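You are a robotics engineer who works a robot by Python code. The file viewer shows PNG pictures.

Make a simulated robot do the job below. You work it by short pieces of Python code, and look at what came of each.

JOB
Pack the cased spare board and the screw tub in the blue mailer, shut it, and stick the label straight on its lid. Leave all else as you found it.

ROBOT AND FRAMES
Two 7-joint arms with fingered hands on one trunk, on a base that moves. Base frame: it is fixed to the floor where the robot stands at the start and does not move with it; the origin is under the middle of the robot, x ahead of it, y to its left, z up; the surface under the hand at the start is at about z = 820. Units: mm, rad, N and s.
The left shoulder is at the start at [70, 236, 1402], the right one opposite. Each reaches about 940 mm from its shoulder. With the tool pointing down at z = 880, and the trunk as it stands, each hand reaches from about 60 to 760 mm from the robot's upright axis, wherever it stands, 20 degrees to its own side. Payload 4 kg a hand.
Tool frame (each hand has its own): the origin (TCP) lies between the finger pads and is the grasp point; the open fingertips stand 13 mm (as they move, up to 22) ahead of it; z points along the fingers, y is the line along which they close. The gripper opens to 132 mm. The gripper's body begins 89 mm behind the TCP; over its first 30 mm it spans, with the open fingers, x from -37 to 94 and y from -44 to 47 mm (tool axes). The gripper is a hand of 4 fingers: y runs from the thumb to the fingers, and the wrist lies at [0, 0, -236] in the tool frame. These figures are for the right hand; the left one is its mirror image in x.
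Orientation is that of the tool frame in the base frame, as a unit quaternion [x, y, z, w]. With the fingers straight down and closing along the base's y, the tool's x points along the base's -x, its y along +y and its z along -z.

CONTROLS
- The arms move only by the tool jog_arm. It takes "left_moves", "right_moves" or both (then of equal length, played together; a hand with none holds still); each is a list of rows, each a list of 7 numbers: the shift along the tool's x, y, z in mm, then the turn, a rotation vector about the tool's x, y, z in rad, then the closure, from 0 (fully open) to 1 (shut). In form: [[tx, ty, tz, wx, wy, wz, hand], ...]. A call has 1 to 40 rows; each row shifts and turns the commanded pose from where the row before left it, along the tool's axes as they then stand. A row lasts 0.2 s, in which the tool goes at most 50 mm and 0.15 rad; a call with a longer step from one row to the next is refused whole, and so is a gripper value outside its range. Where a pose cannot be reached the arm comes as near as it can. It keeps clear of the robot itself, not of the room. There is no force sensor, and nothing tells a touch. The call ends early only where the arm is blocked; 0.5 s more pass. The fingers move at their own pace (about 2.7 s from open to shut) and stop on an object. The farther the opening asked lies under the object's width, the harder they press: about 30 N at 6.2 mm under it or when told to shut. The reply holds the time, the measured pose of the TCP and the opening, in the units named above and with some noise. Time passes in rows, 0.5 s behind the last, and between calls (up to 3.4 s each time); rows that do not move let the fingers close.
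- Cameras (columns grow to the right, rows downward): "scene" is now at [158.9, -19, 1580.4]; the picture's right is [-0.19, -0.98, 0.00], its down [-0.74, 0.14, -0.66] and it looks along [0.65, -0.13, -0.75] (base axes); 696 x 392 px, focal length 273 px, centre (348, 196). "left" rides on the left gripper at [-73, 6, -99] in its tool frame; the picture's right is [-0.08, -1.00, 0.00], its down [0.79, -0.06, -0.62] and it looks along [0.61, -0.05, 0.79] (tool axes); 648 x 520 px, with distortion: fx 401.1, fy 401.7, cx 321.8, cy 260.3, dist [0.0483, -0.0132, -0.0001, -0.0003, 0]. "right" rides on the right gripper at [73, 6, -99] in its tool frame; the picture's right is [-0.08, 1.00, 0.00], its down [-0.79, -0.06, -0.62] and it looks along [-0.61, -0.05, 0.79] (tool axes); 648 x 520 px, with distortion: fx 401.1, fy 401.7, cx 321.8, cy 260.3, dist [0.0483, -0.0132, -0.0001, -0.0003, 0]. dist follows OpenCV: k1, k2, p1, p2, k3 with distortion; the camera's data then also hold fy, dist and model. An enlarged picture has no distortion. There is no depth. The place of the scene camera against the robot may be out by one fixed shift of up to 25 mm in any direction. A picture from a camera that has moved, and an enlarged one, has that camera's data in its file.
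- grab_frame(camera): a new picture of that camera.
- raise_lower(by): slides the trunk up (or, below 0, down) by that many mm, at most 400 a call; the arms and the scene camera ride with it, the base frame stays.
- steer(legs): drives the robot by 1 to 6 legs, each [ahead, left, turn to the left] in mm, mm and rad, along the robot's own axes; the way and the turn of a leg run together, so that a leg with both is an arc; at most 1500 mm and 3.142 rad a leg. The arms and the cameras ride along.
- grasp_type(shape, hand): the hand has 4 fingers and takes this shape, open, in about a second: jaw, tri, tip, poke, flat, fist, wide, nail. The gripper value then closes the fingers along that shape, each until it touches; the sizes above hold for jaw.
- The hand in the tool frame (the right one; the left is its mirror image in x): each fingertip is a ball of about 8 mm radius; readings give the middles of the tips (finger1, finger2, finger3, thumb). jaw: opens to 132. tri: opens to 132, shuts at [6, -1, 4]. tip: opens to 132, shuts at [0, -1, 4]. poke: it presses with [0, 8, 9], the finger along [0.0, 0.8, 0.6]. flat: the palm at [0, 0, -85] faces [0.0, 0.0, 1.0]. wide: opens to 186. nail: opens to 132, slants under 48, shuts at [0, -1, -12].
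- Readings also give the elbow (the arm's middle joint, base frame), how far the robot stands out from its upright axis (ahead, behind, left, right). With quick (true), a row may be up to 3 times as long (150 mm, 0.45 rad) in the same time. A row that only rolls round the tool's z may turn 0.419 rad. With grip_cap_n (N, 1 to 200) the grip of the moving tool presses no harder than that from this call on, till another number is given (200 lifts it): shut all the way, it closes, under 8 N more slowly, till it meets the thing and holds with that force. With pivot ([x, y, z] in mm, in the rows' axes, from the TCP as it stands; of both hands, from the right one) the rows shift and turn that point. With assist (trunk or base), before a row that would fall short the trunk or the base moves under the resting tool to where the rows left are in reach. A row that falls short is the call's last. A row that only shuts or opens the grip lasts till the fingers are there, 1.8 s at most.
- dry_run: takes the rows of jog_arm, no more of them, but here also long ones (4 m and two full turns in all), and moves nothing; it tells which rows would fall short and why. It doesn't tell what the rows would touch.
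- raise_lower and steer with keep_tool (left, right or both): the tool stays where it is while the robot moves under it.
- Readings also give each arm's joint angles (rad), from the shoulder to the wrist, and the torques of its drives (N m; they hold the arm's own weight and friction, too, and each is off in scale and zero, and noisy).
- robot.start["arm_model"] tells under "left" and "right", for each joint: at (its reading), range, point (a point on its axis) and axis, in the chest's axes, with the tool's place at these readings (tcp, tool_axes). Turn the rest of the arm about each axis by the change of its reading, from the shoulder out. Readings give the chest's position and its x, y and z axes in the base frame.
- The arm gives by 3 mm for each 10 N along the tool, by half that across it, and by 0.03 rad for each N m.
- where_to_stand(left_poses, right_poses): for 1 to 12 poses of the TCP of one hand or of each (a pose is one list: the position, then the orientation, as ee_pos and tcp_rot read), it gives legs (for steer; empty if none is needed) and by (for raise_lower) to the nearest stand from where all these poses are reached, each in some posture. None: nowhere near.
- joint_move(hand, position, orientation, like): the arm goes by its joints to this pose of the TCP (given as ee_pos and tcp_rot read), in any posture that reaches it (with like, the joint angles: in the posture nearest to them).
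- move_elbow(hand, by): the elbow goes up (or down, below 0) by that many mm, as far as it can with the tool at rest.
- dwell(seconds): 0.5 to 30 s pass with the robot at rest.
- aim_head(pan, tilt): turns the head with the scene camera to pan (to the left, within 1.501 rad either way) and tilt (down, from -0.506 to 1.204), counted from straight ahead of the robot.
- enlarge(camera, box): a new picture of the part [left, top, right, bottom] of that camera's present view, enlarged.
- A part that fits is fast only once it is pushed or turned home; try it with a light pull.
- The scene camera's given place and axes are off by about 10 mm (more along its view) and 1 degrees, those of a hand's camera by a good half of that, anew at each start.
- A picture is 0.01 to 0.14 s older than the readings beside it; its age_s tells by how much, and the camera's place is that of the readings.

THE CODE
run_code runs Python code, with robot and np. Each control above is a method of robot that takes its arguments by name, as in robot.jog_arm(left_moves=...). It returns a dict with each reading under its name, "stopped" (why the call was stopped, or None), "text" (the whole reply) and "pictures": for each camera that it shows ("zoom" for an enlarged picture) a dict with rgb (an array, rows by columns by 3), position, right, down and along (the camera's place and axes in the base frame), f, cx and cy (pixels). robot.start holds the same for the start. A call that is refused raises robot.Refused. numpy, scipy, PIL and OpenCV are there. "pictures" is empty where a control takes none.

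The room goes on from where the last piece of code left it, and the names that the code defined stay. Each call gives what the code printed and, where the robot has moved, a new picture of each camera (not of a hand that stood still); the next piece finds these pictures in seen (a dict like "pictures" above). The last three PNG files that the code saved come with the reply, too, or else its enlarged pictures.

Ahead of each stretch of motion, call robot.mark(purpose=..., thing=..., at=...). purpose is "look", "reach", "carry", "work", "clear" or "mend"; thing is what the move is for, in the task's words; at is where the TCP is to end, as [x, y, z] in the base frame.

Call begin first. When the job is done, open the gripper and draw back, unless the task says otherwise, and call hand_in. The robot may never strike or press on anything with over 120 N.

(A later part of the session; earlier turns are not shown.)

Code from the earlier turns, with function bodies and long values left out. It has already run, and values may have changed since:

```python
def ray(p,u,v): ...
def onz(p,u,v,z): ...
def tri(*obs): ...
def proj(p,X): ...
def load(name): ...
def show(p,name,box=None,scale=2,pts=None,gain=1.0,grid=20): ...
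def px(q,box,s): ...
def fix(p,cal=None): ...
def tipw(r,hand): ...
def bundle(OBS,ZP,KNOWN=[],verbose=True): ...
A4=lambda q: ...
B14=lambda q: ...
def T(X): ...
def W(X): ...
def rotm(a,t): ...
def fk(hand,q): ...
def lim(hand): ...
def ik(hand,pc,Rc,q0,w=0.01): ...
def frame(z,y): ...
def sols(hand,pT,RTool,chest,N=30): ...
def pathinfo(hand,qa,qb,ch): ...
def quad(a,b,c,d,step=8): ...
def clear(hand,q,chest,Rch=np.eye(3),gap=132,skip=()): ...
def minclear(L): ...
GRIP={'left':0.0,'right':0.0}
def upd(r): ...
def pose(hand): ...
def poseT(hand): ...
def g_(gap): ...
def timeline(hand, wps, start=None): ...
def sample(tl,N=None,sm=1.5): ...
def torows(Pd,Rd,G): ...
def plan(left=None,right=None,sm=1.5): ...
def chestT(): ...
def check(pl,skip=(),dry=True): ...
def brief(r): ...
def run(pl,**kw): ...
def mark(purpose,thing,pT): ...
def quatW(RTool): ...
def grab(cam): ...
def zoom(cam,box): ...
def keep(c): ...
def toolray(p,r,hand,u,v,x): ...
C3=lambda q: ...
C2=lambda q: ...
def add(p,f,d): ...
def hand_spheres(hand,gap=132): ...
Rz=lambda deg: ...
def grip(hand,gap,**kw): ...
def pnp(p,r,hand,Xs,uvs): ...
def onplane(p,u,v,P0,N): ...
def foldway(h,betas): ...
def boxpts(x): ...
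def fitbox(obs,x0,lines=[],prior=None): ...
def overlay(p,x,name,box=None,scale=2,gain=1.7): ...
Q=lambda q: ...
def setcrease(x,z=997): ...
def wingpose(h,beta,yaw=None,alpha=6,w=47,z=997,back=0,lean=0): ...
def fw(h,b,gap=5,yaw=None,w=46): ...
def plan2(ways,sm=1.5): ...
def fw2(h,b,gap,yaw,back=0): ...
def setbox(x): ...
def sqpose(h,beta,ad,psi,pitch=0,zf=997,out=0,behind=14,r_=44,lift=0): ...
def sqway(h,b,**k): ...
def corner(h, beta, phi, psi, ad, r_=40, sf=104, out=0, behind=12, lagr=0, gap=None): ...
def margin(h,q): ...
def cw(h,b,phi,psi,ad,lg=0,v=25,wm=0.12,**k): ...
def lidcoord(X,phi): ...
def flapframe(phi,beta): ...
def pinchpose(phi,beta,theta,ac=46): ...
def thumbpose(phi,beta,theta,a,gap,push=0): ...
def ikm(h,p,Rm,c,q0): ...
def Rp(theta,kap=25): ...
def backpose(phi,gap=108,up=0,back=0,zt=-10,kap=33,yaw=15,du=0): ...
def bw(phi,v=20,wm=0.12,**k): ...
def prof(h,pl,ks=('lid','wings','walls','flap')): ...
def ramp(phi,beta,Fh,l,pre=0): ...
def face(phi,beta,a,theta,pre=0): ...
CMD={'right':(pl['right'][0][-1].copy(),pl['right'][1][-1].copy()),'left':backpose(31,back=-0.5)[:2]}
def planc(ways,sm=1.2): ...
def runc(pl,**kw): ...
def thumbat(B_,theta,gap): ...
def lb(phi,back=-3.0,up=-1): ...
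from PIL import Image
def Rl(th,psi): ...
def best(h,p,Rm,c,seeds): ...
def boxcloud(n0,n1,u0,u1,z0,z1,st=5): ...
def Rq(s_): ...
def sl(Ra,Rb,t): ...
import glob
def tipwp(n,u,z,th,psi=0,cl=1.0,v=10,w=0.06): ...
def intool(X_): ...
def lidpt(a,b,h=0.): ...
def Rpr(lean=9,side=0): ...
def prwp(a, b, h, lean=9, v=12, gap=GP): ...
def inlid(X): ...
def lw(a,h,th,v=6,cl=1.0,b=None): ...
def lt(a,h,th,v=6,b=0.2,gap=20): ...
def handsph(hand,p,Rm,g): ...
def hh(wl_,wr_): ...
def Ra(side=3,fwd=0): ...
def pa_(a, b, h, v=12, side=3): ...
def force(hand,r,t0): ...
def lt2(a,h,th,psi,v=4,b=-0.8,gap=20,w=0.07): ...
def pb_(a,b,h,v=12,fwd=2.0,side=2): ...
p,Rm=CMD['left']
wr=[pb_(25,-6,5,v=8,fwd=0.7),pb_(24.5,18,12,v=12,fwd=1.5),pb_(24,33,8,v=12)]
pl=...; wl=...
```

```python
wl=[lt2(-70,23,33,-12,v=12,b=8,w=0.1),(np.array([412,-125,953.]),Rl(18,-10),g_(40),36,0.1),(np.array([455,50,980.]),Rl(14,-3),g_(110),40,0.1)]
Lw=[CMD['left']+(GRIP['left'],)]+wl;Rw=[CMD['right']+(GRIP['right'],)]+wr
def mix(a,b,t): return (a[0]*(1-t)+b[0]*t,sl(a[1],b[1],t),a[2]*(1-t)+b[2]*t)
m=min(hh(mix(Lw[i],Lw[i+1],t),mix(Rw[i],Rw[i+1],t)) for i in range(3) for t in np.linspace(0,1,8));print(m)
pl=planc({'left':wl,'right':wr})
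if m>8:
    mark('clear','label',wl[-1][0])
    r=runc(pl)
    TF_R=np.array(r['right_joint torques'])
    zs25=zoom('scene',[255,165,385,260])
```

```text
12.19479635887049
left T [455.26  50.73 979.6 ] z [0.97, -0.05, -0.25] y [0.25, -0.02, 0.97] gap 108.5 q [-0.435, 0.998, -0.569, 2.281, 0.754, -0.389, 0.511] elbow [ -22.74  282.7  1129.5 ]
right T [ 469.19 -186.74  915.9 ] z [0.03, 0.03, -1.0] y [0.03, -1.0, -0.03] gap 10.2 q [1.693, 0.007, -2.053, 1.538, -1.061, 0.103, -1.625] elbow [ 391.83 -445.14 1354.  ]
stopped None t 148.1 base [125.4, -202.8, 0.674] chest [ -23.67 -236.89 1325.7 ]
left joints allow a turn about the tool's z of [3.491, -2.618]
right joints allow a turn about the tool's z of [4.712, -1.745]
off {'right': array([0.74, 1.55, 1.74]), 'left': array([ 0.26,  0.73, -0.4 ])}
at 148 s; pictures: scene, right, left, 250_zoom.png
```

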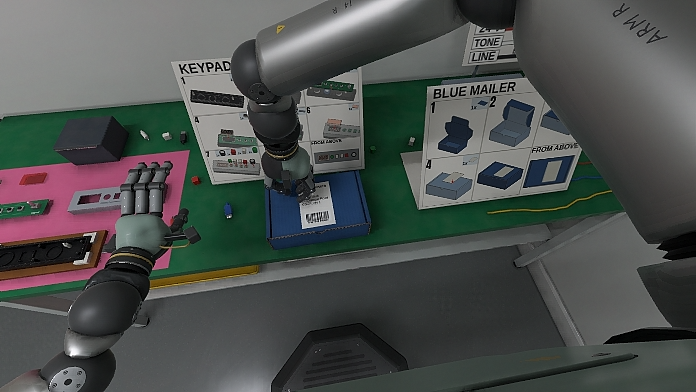

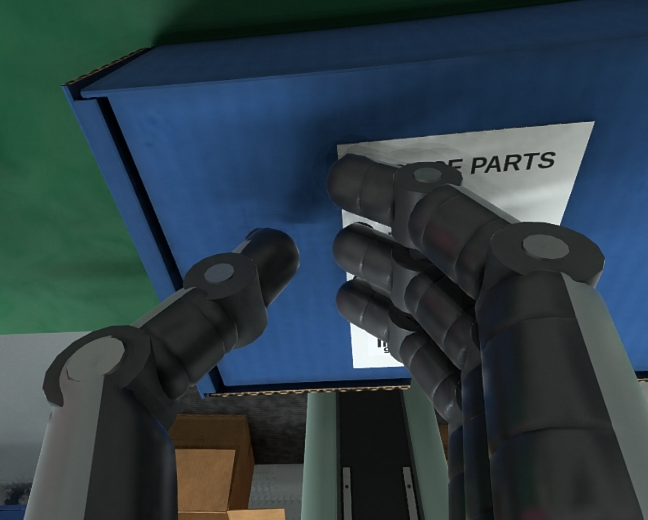

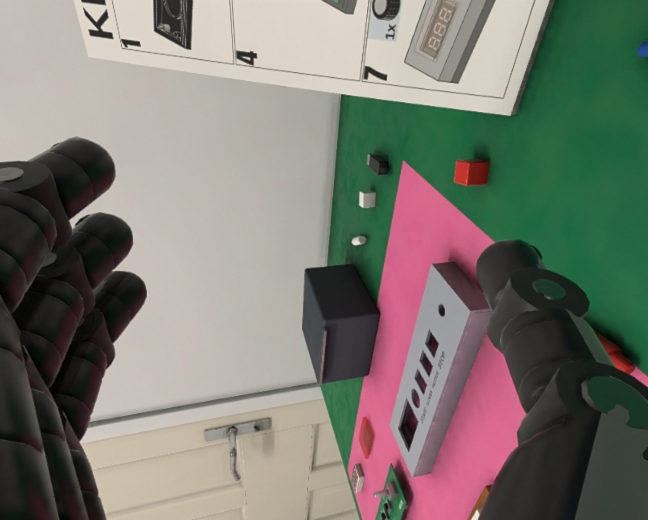

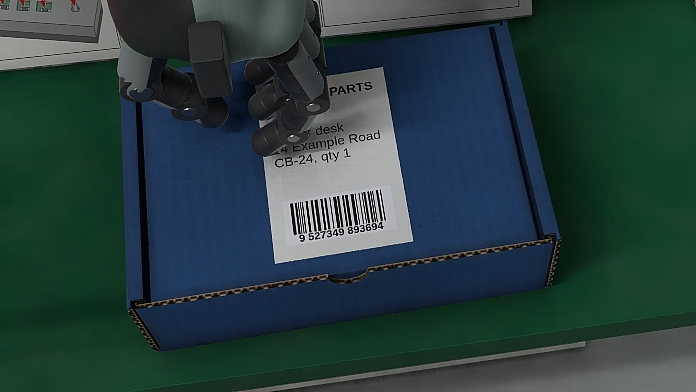

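```python
zs26=zoom('scene',[262,205,378,255])
Zs=fix(zs25);Rr=fix(keep('right'))
P_={k:inlid(T(onz(Zs,*v,z_))) for k,v,z_ in (('lFL',(274,264),888),('lFR',(413,241),888),('lBR',(383,67),891),('oBL',(121,75),891.5),('oBR',(508,20),891.5),('oFR',(561,239),891.5),('oFL',(128,311),891.5),('botFL',(155,351),824),('botFR',(551,286),824))}
for k,v in P_.items(): print(k,v)
ang=lambda R_,L_: np.degrees(np.arctan2(R_[0]-L_[0],L_[1]-R_[1]))
print('label front',ang(P_['lFR'],P_['lFL']),'side',np.degrees(np.arctan2(P_['lBR'][1]-P_['lFR'][1],P_['lBR'][0]-P_['lFR'][0])),'box',ang(P_['oFR'],P_['oFL']),ang(P_['botFR'],P_['botFL']))
X_,e=tri((Zs,274,264),(Rr,353,367));print('label FL',inlid(T(X_)),e)
X_,e=tri((Zs,383,67),(Rr,595,121));print('label BR',inlid(T(X_)),e)
print('BL',inlid(T(onz(Rr,337,145,891))))
```

```text
lFL [-62.    39.56  -3.5 ]
lFR [-61.4  -37.46  -3.5 ]
lBR [ 54.23 -37.35  -0.5 ]
oBL [ 74.71 117.83   0.  ]
oBR [  75.48 -118.56    0.  ]
oFR [ -75.87 -117.99    0.  ]
oFL [-77.37 117.92   0.  ]
botFL [-75.35 118.56 -67.5 ]
botFR [ -75.41 -117.9   -67.5 ]
label front 0.44514785249015654 side 0.05823860181257611 box 0.36526073113045354 -0.012350321097295032
label FL [-62.63  39.33  -2.14] [0.1, 0.1]
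label BR [ 51.43 -36.68   3.09] [0.6, 0.6]
BL [49.61 39.16 -0.5 ]
at 148 s; pictures: 252_zoom.png
```

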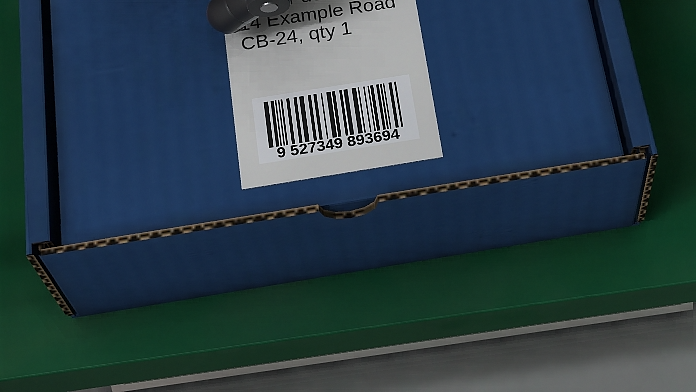

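```python
p,Rm=CMD['right']
spots=[(24,32,-7.5),(-34,32,-9.5),(-34,-0.5,-9.5),(-34,-32.5,-9.5),(24,-32.5,-7.5)]
pts=[]
for i,(a,b,hb) in enumerate(spots):
    if i:
        a0,b0,_=spots[i-1]
        pts+= [((a0+a)/2,(b0+b)/2,9),(a,b,hb+13)]
    pts+=[(a,b,hb+6),(a,b,hb),(a,b,hb),(a,b,hb),(a,b,hb+13)]
P3=[pb_(*q_)[0] for q_ in pts]
rows=[];prev=p
for q_ in P3:
    rows.append([*(Rm.T@(q_-prev)),0,0,0,GRIP['right']]);prev=q_
print(len(rows),max(np.linalg.norm(x[:3]) for x in rows),np.abs(Rm-pb_(0,0,0)[1]).max())
d=robot.dry_run(right_moves=rows);print(d['text'][:200])
```

```text
33 29.516944286290858 2.220446049250313e-16
every row is in reach
right fingertips at the last pose, as now bent (base frame): [[552.0, 98.0, 908.0], [535.0, 83.0, 907.0], [517.0, 68.0, 905.0], [517.0, 103.0, 910.0]]
at 148 s; pictures: scene
```

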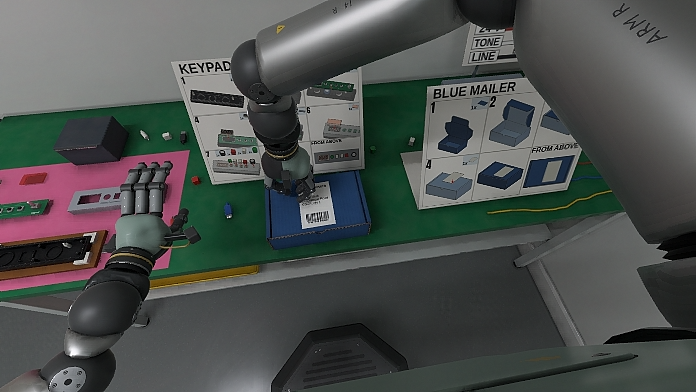

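```python
pts=[]
for i,(a,b,hb) in enumerate(spots):
    if i:
        a0,b0,_=spots[i-1]
        pts+= [((a0+a)/2,(b0+b)/2,12),(a,b,hb+16)]
    pts+=[(a,b,hb+7),(a,b,hb),(a,b,hb),(a,b,hb),(a,b,hb+16)]
pts=pts[:-1]   # end the call on the last press, to read its force
P3=[pb_(*q_)[0] for q_ in pts]
rows=[];prev=p
for q_ in P3:
    rows.append([*(Rm.T@(q_-prev)),0,0,0,GRIP['right']]);prev=q_
mark('work','label',P3[-1])
r=robot.jog_arm(right_moves=rows);upd(r);brief(r)
CMD['right']=(P3[-1],Rm)
print([inlid(T(t)) for t in tipw(r,'right')],force('right',r,TF_R))
zs27=zoom('scene',[255,165,385,260])
```

```text
left T [455.11  49.57 979.2 ] z [0.97, -0.05, -0.24] y [0.24, -0.02, 0.97] gap 110.1 q [-0.435, 0.997, -0.571, 2.274, 0.754, -0.386, 0.513] elbow [ -21.32  280.31 1133.8 ]
right T [ 470.64 -254.43  903.5 ] z [0.04, 0.03, -1.0] y [0.03, -1.0, -0.03] gap 10.1 q [1.686, 0.178, -2.086, 1.655, -1.033, 0.038, -1.695] elbow [ 392.76 -502.49 1349.9 ]
stopped None t 154.7 base [125.4, -202.8, 0.674] chest [ -24.55 -237.21 1326.6 ]
right joints allow a turn about the tool's z of [4.887, -1.571]
[array([ 47.3 , -31.77,   7.69]), array([ 23.4 , -31.91,   7.2 ]), array([  1.52, -32.94,   6.06]), array([23.31, -5.65,  9.02])] [ 0.53 -2.27  8.  ]
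at 155 s; pictures: scene, right, 256_zoom.png
```

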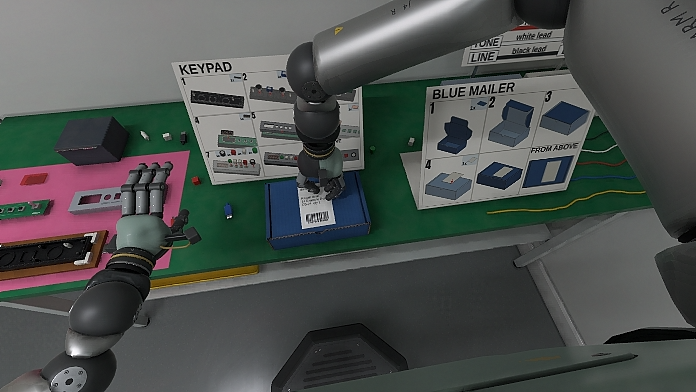

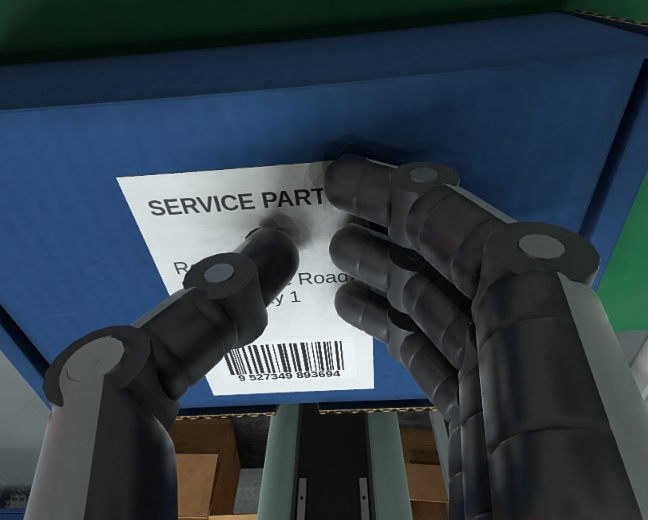

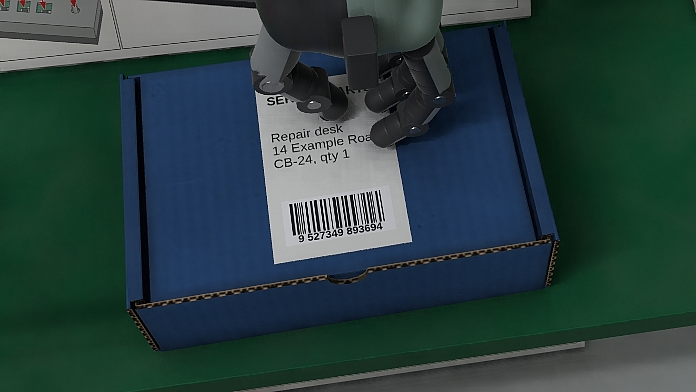

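```python
p,Rm=CMD['right']
Rend=Rz(-15)@frame([0.25,0.12,-1],[0,-1,0])
wr=[(p+np.array([0,0,30]),Rm,GRIP['right'],16,0.1),(np.array([430,-320,995.]),sl(Rm,Rend,0.5),g_(55),32,0.1),(np.array([365,-400,1050.]),Rend,g_(110),30,0.1)]
pl=planc({'right':wr})
check(pl,skip=('flap','wings'),dry=True)
prof('right',pl,('lid','walls','guide','keypad'))
```

```text
right 14 rows; ik err 5.3 q [1.82, 0.77, -1.72, 2.48, -1.44, -0.11, -1.18] {'guide': 130, 'keypad': 92, 'lid': -7, 'burn': 368, 'wall': 343, 'sign': 485, 'walls': 20, 'disp': 550, 'parts': 367, 'table': 60}
right hand would fall short: row 14 (row 14: joint 4 at its end (1 is at the shoulder); short by 6.0 mm and 0.017 rad; the last pose is in reach with the trunk moved by 50.0 mm; with assist the robot looks for a place from which the rows are in reach)
right fingertips at the last pose, as now bent (base frame): [[560.0, -89.0, 1050.0], [540.0, -97.0, 1045.0], [520.0, -107.0, 1039.0], [528.0, -74.0, 1050.0]]
[-7, -2, 13, 27, 40, 53, 65, 78, 90, 101, 113, 127, 137, 146, 151]
at 155 s; pictures: scene
```

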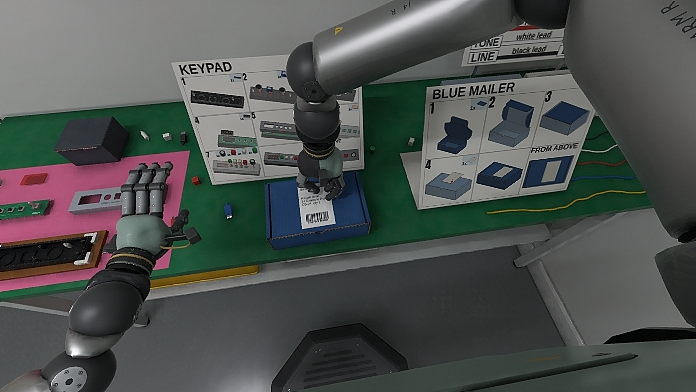

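```python
Rend=Rz(-10)@frame([0.08,0.15,-1],[0,-1,0])
wr=[(p+np.array([0,0,30]),Rm,GRIP['right'],16,0.1),(np.array([435,-320,995.]),sl(Rm,Rend,0.5),g_(55),32,0.1),(np.array([388,-395,1050.]),Rend,g_(110),30,0.1)]
pl=planc({'right':wr})
import io,contextlib
buf=io.StringIO()
with contextlib.redirect_stdout(buf): check(pl,skip=('flap','wings'),dry=True)
print(buf.getvalue())
if 'every row is in reach' in buf.getvalue():
    mark('clear','blue mailer',wr[-1][0])
    r=runc(pl)
    zs28=zoom('scene',[250,160,390,260])
```

```text
right 14 rows; ik err 0.0 q [2.02, 0.8, -1.99, 2.33, -1.16, 0.07, -1.47] {'guide': 119, 'keypad': 92, 'lid': -7, 'burn': 354, 'wall': 343, 'sign': 477, 'walls': 20, 'disp': 550, 'parts': 367, 'table': 60}
every row is in reach
right fingertips at the last pose, as now bent (base frame): [[575.0, -68.0, 1046.0], [554.0, -79.0, 1044.0], [535.0, -91.0, 1042.0], [542.0, -57.0, 1050.0]]

left T [454.74  49.1  978.5 ] z [0.97, -0.05, -0.25] y [0.25, -0.02, 0.97] gap 110.1 q [-0.436, 1.005, -0.565, 2.288, 0.754, -0.396, 0.513] elbow [ -20.97  279.78 1129.8 ]
right T [ 388.66 -394.67 1051.4 ] z [0.11, 0.13, -0.99] y [-0.16, -0.98, -0.14] gap 67.1 q [2.054, 0.798, -2.005, 2.353, -1.148, 0.077, -1.442] elbow [ 283.87 -701.84 1430.1 ]
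stopped None t 157.9 base [125.4, -202.8, 0.674] chest [ -25.4  -238.45 1321.9 ]
right joints allow a turn about the tool's z of [4.363, -1.571]
off {'right': array([0.66, 0.33, 1.4 ]), 'left': array([-0.26, -0.9 , -1.5 ])}
at 158 s; pictures: scene, right, 262_zoom.png
```

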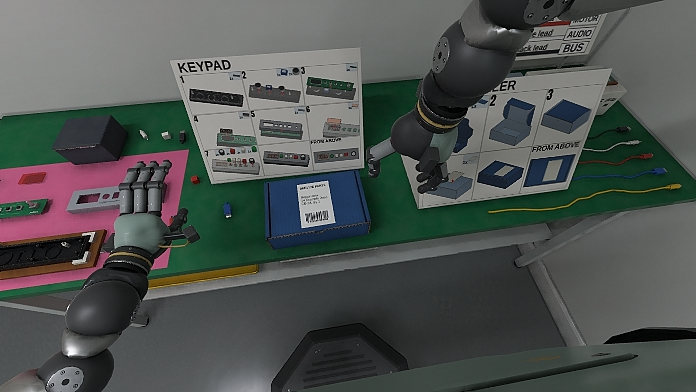

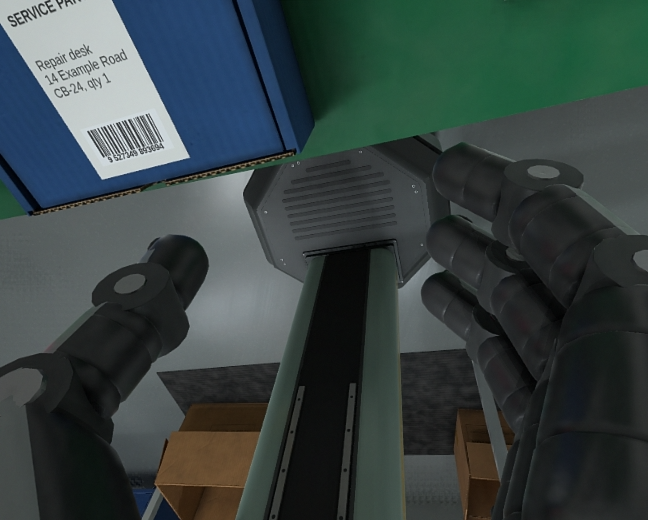

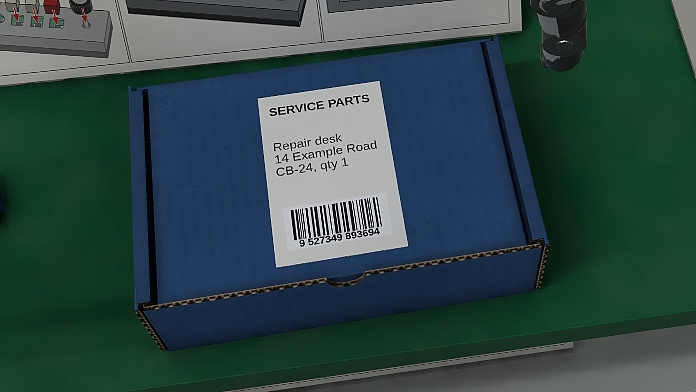

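```python
r=robot.dwell(seconds=3);upd(r);brief(r)
zs29=zoom('scene',[258,165,378,255])
Zs=fix(zs29)
import cv2
g=zs29['rgb'].astype(int);m=((g.min(2)>110)).astype(np.uint8)
m[:60]=0
m=cv2.morphologyEx(m,cv2.MORPH_CLOSE,np.ones((9,9),np.uint8))
cs,_=cv2.findContours(m,cv2.RETR_EXTERNAL,cv2.CHAIN_APPROX_NONE)
c=max(cs,key=cv2.contourArea)[:,0]
Pp=np.array([inlid(T(onz(Zs,u,v,890))) for u,v in c[::3]])[:,:2].astype(np.float32)
print('label rect (centre a,b; size; angle)',cv2.minAreaRect(Pp))
sN=grab('scene')
f0=sorted(glob.glob('pics/*_scene.png'));print(f0[:12])
a_=Image.open(f0[0]).convert('RGB').resize((1392,784),Image.LANCZOS);b_=Image.fromarray(sN['rgb']).resize((1392,784),Image.LANCZOS)
a_.save('first.png');b_.save('last.png');Image.fromarray(zs29['rgb']).resize((1392,784),Image.LANCZOS).save('box.png')
```

```text
left T [454.6   49.08 978.6 ] z [0.97, -0.05, -0.25] y [0.25, -0.02, 0.97] gap 110.1 q [-0.436, 1.005, -0.565, 2.288, 0.756, -0.396, 0.513] elbow [ -22.21  279.99 1130.3 ]
right T [ 388.52 -394.68 1051.3 ] z [0.11, 0.13, -0.99] y [-0.16, -0.98, -0.14] gap 109.3 q [2.054, 0.796, -2.005, 2.353, -1.148, 0.079, -1.442] elbow [ 283.87 -701.84 1430.1 ]
stopped None t 161.6 base [125.4, -202.8, 0.674] chest [ -25.54 -238.47 1321.9 ]
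label rect (centre a,b; size; angle) ((-3.805431365966797, 1.1828422546386719), (117.17003631591797, 76.91972351074219), 0.17896990478038788)
['pics/000_scene.png', 'pics/001_scene.png', 'pics/011_scene.png', 'pics/019_scene.png', 'pics/023_scene.png', 'pics/025_scene.png', 'pics/027_scene.png', 'pics/030_scene.png', 'pics/036_scene.png', 'pics/041_scene.png', 'pics/043_scene.png', 'pics/047_scene.png']
at 162 s; pictures: scene, right, first.png, last.png, box.png
```

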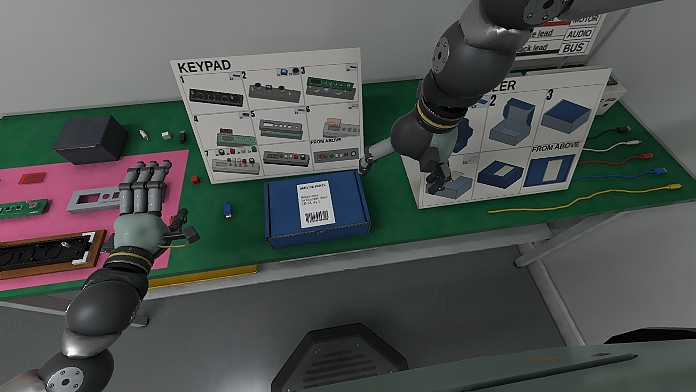

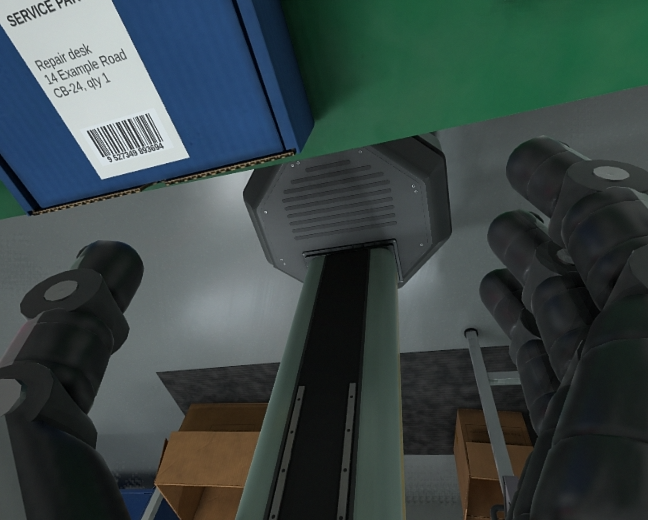

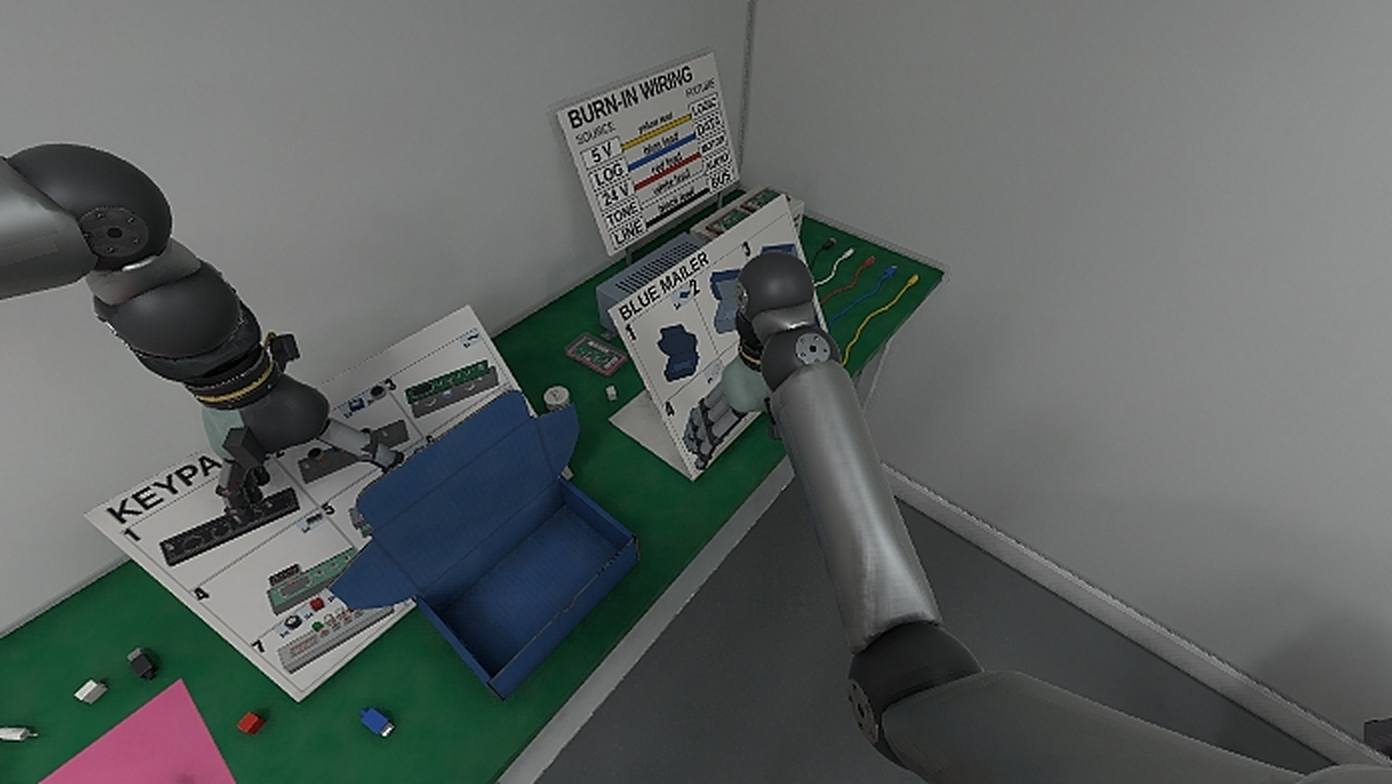

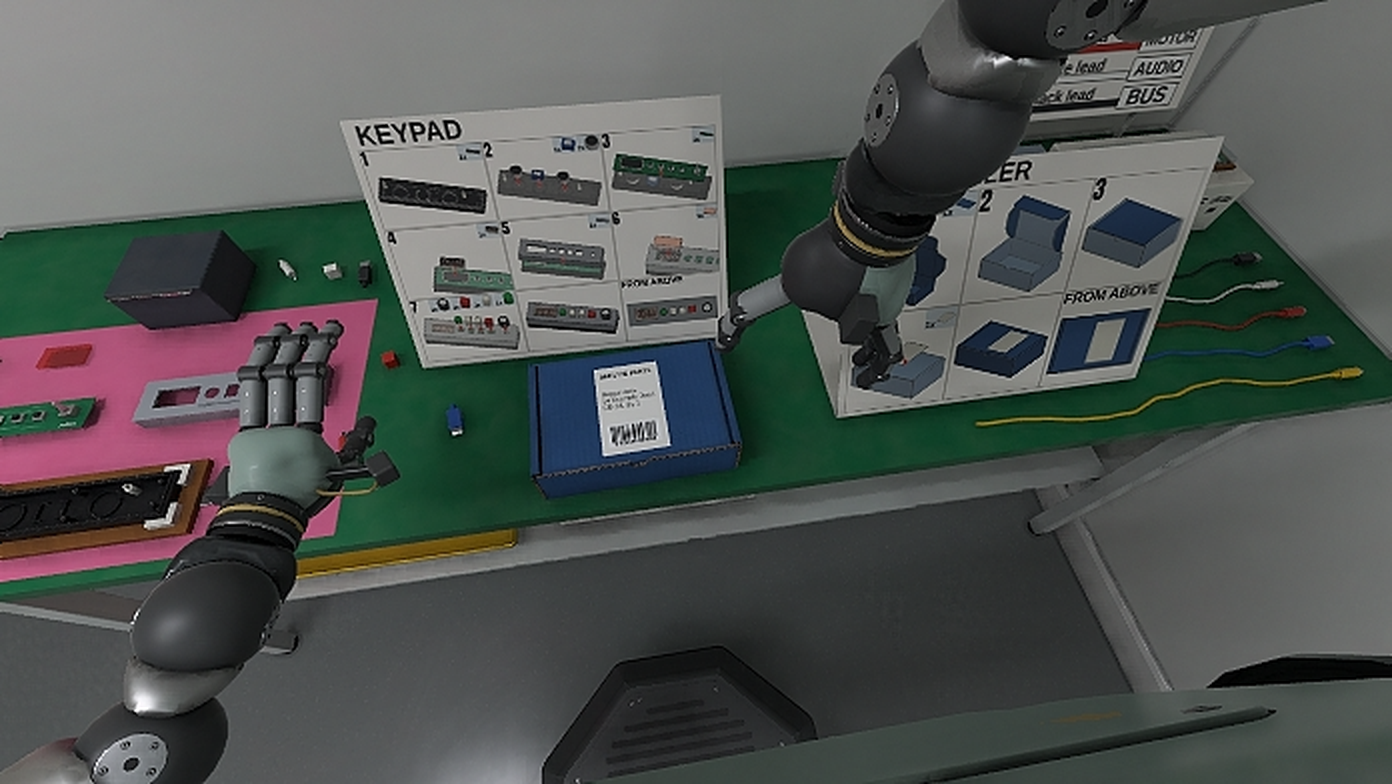

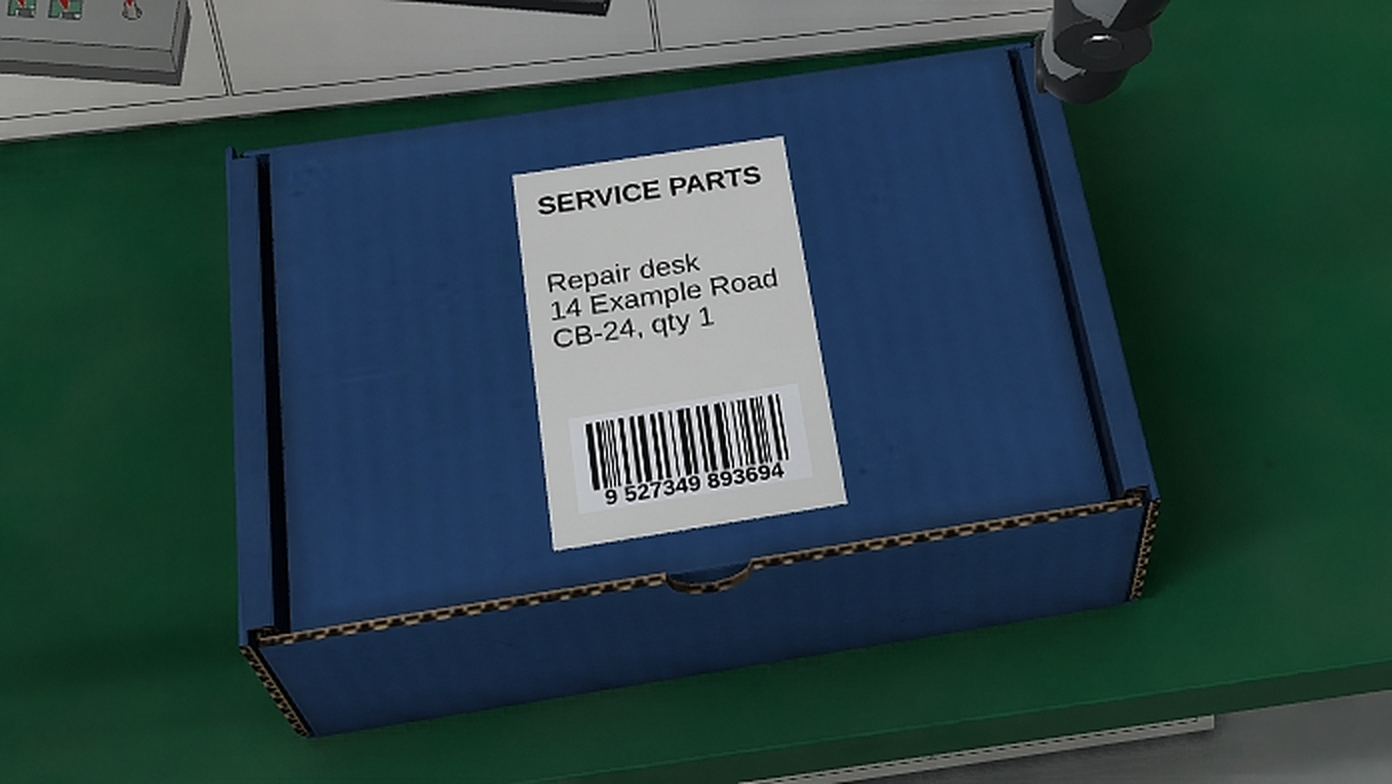

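Request:
hand_in()

```text
Handed in.
```

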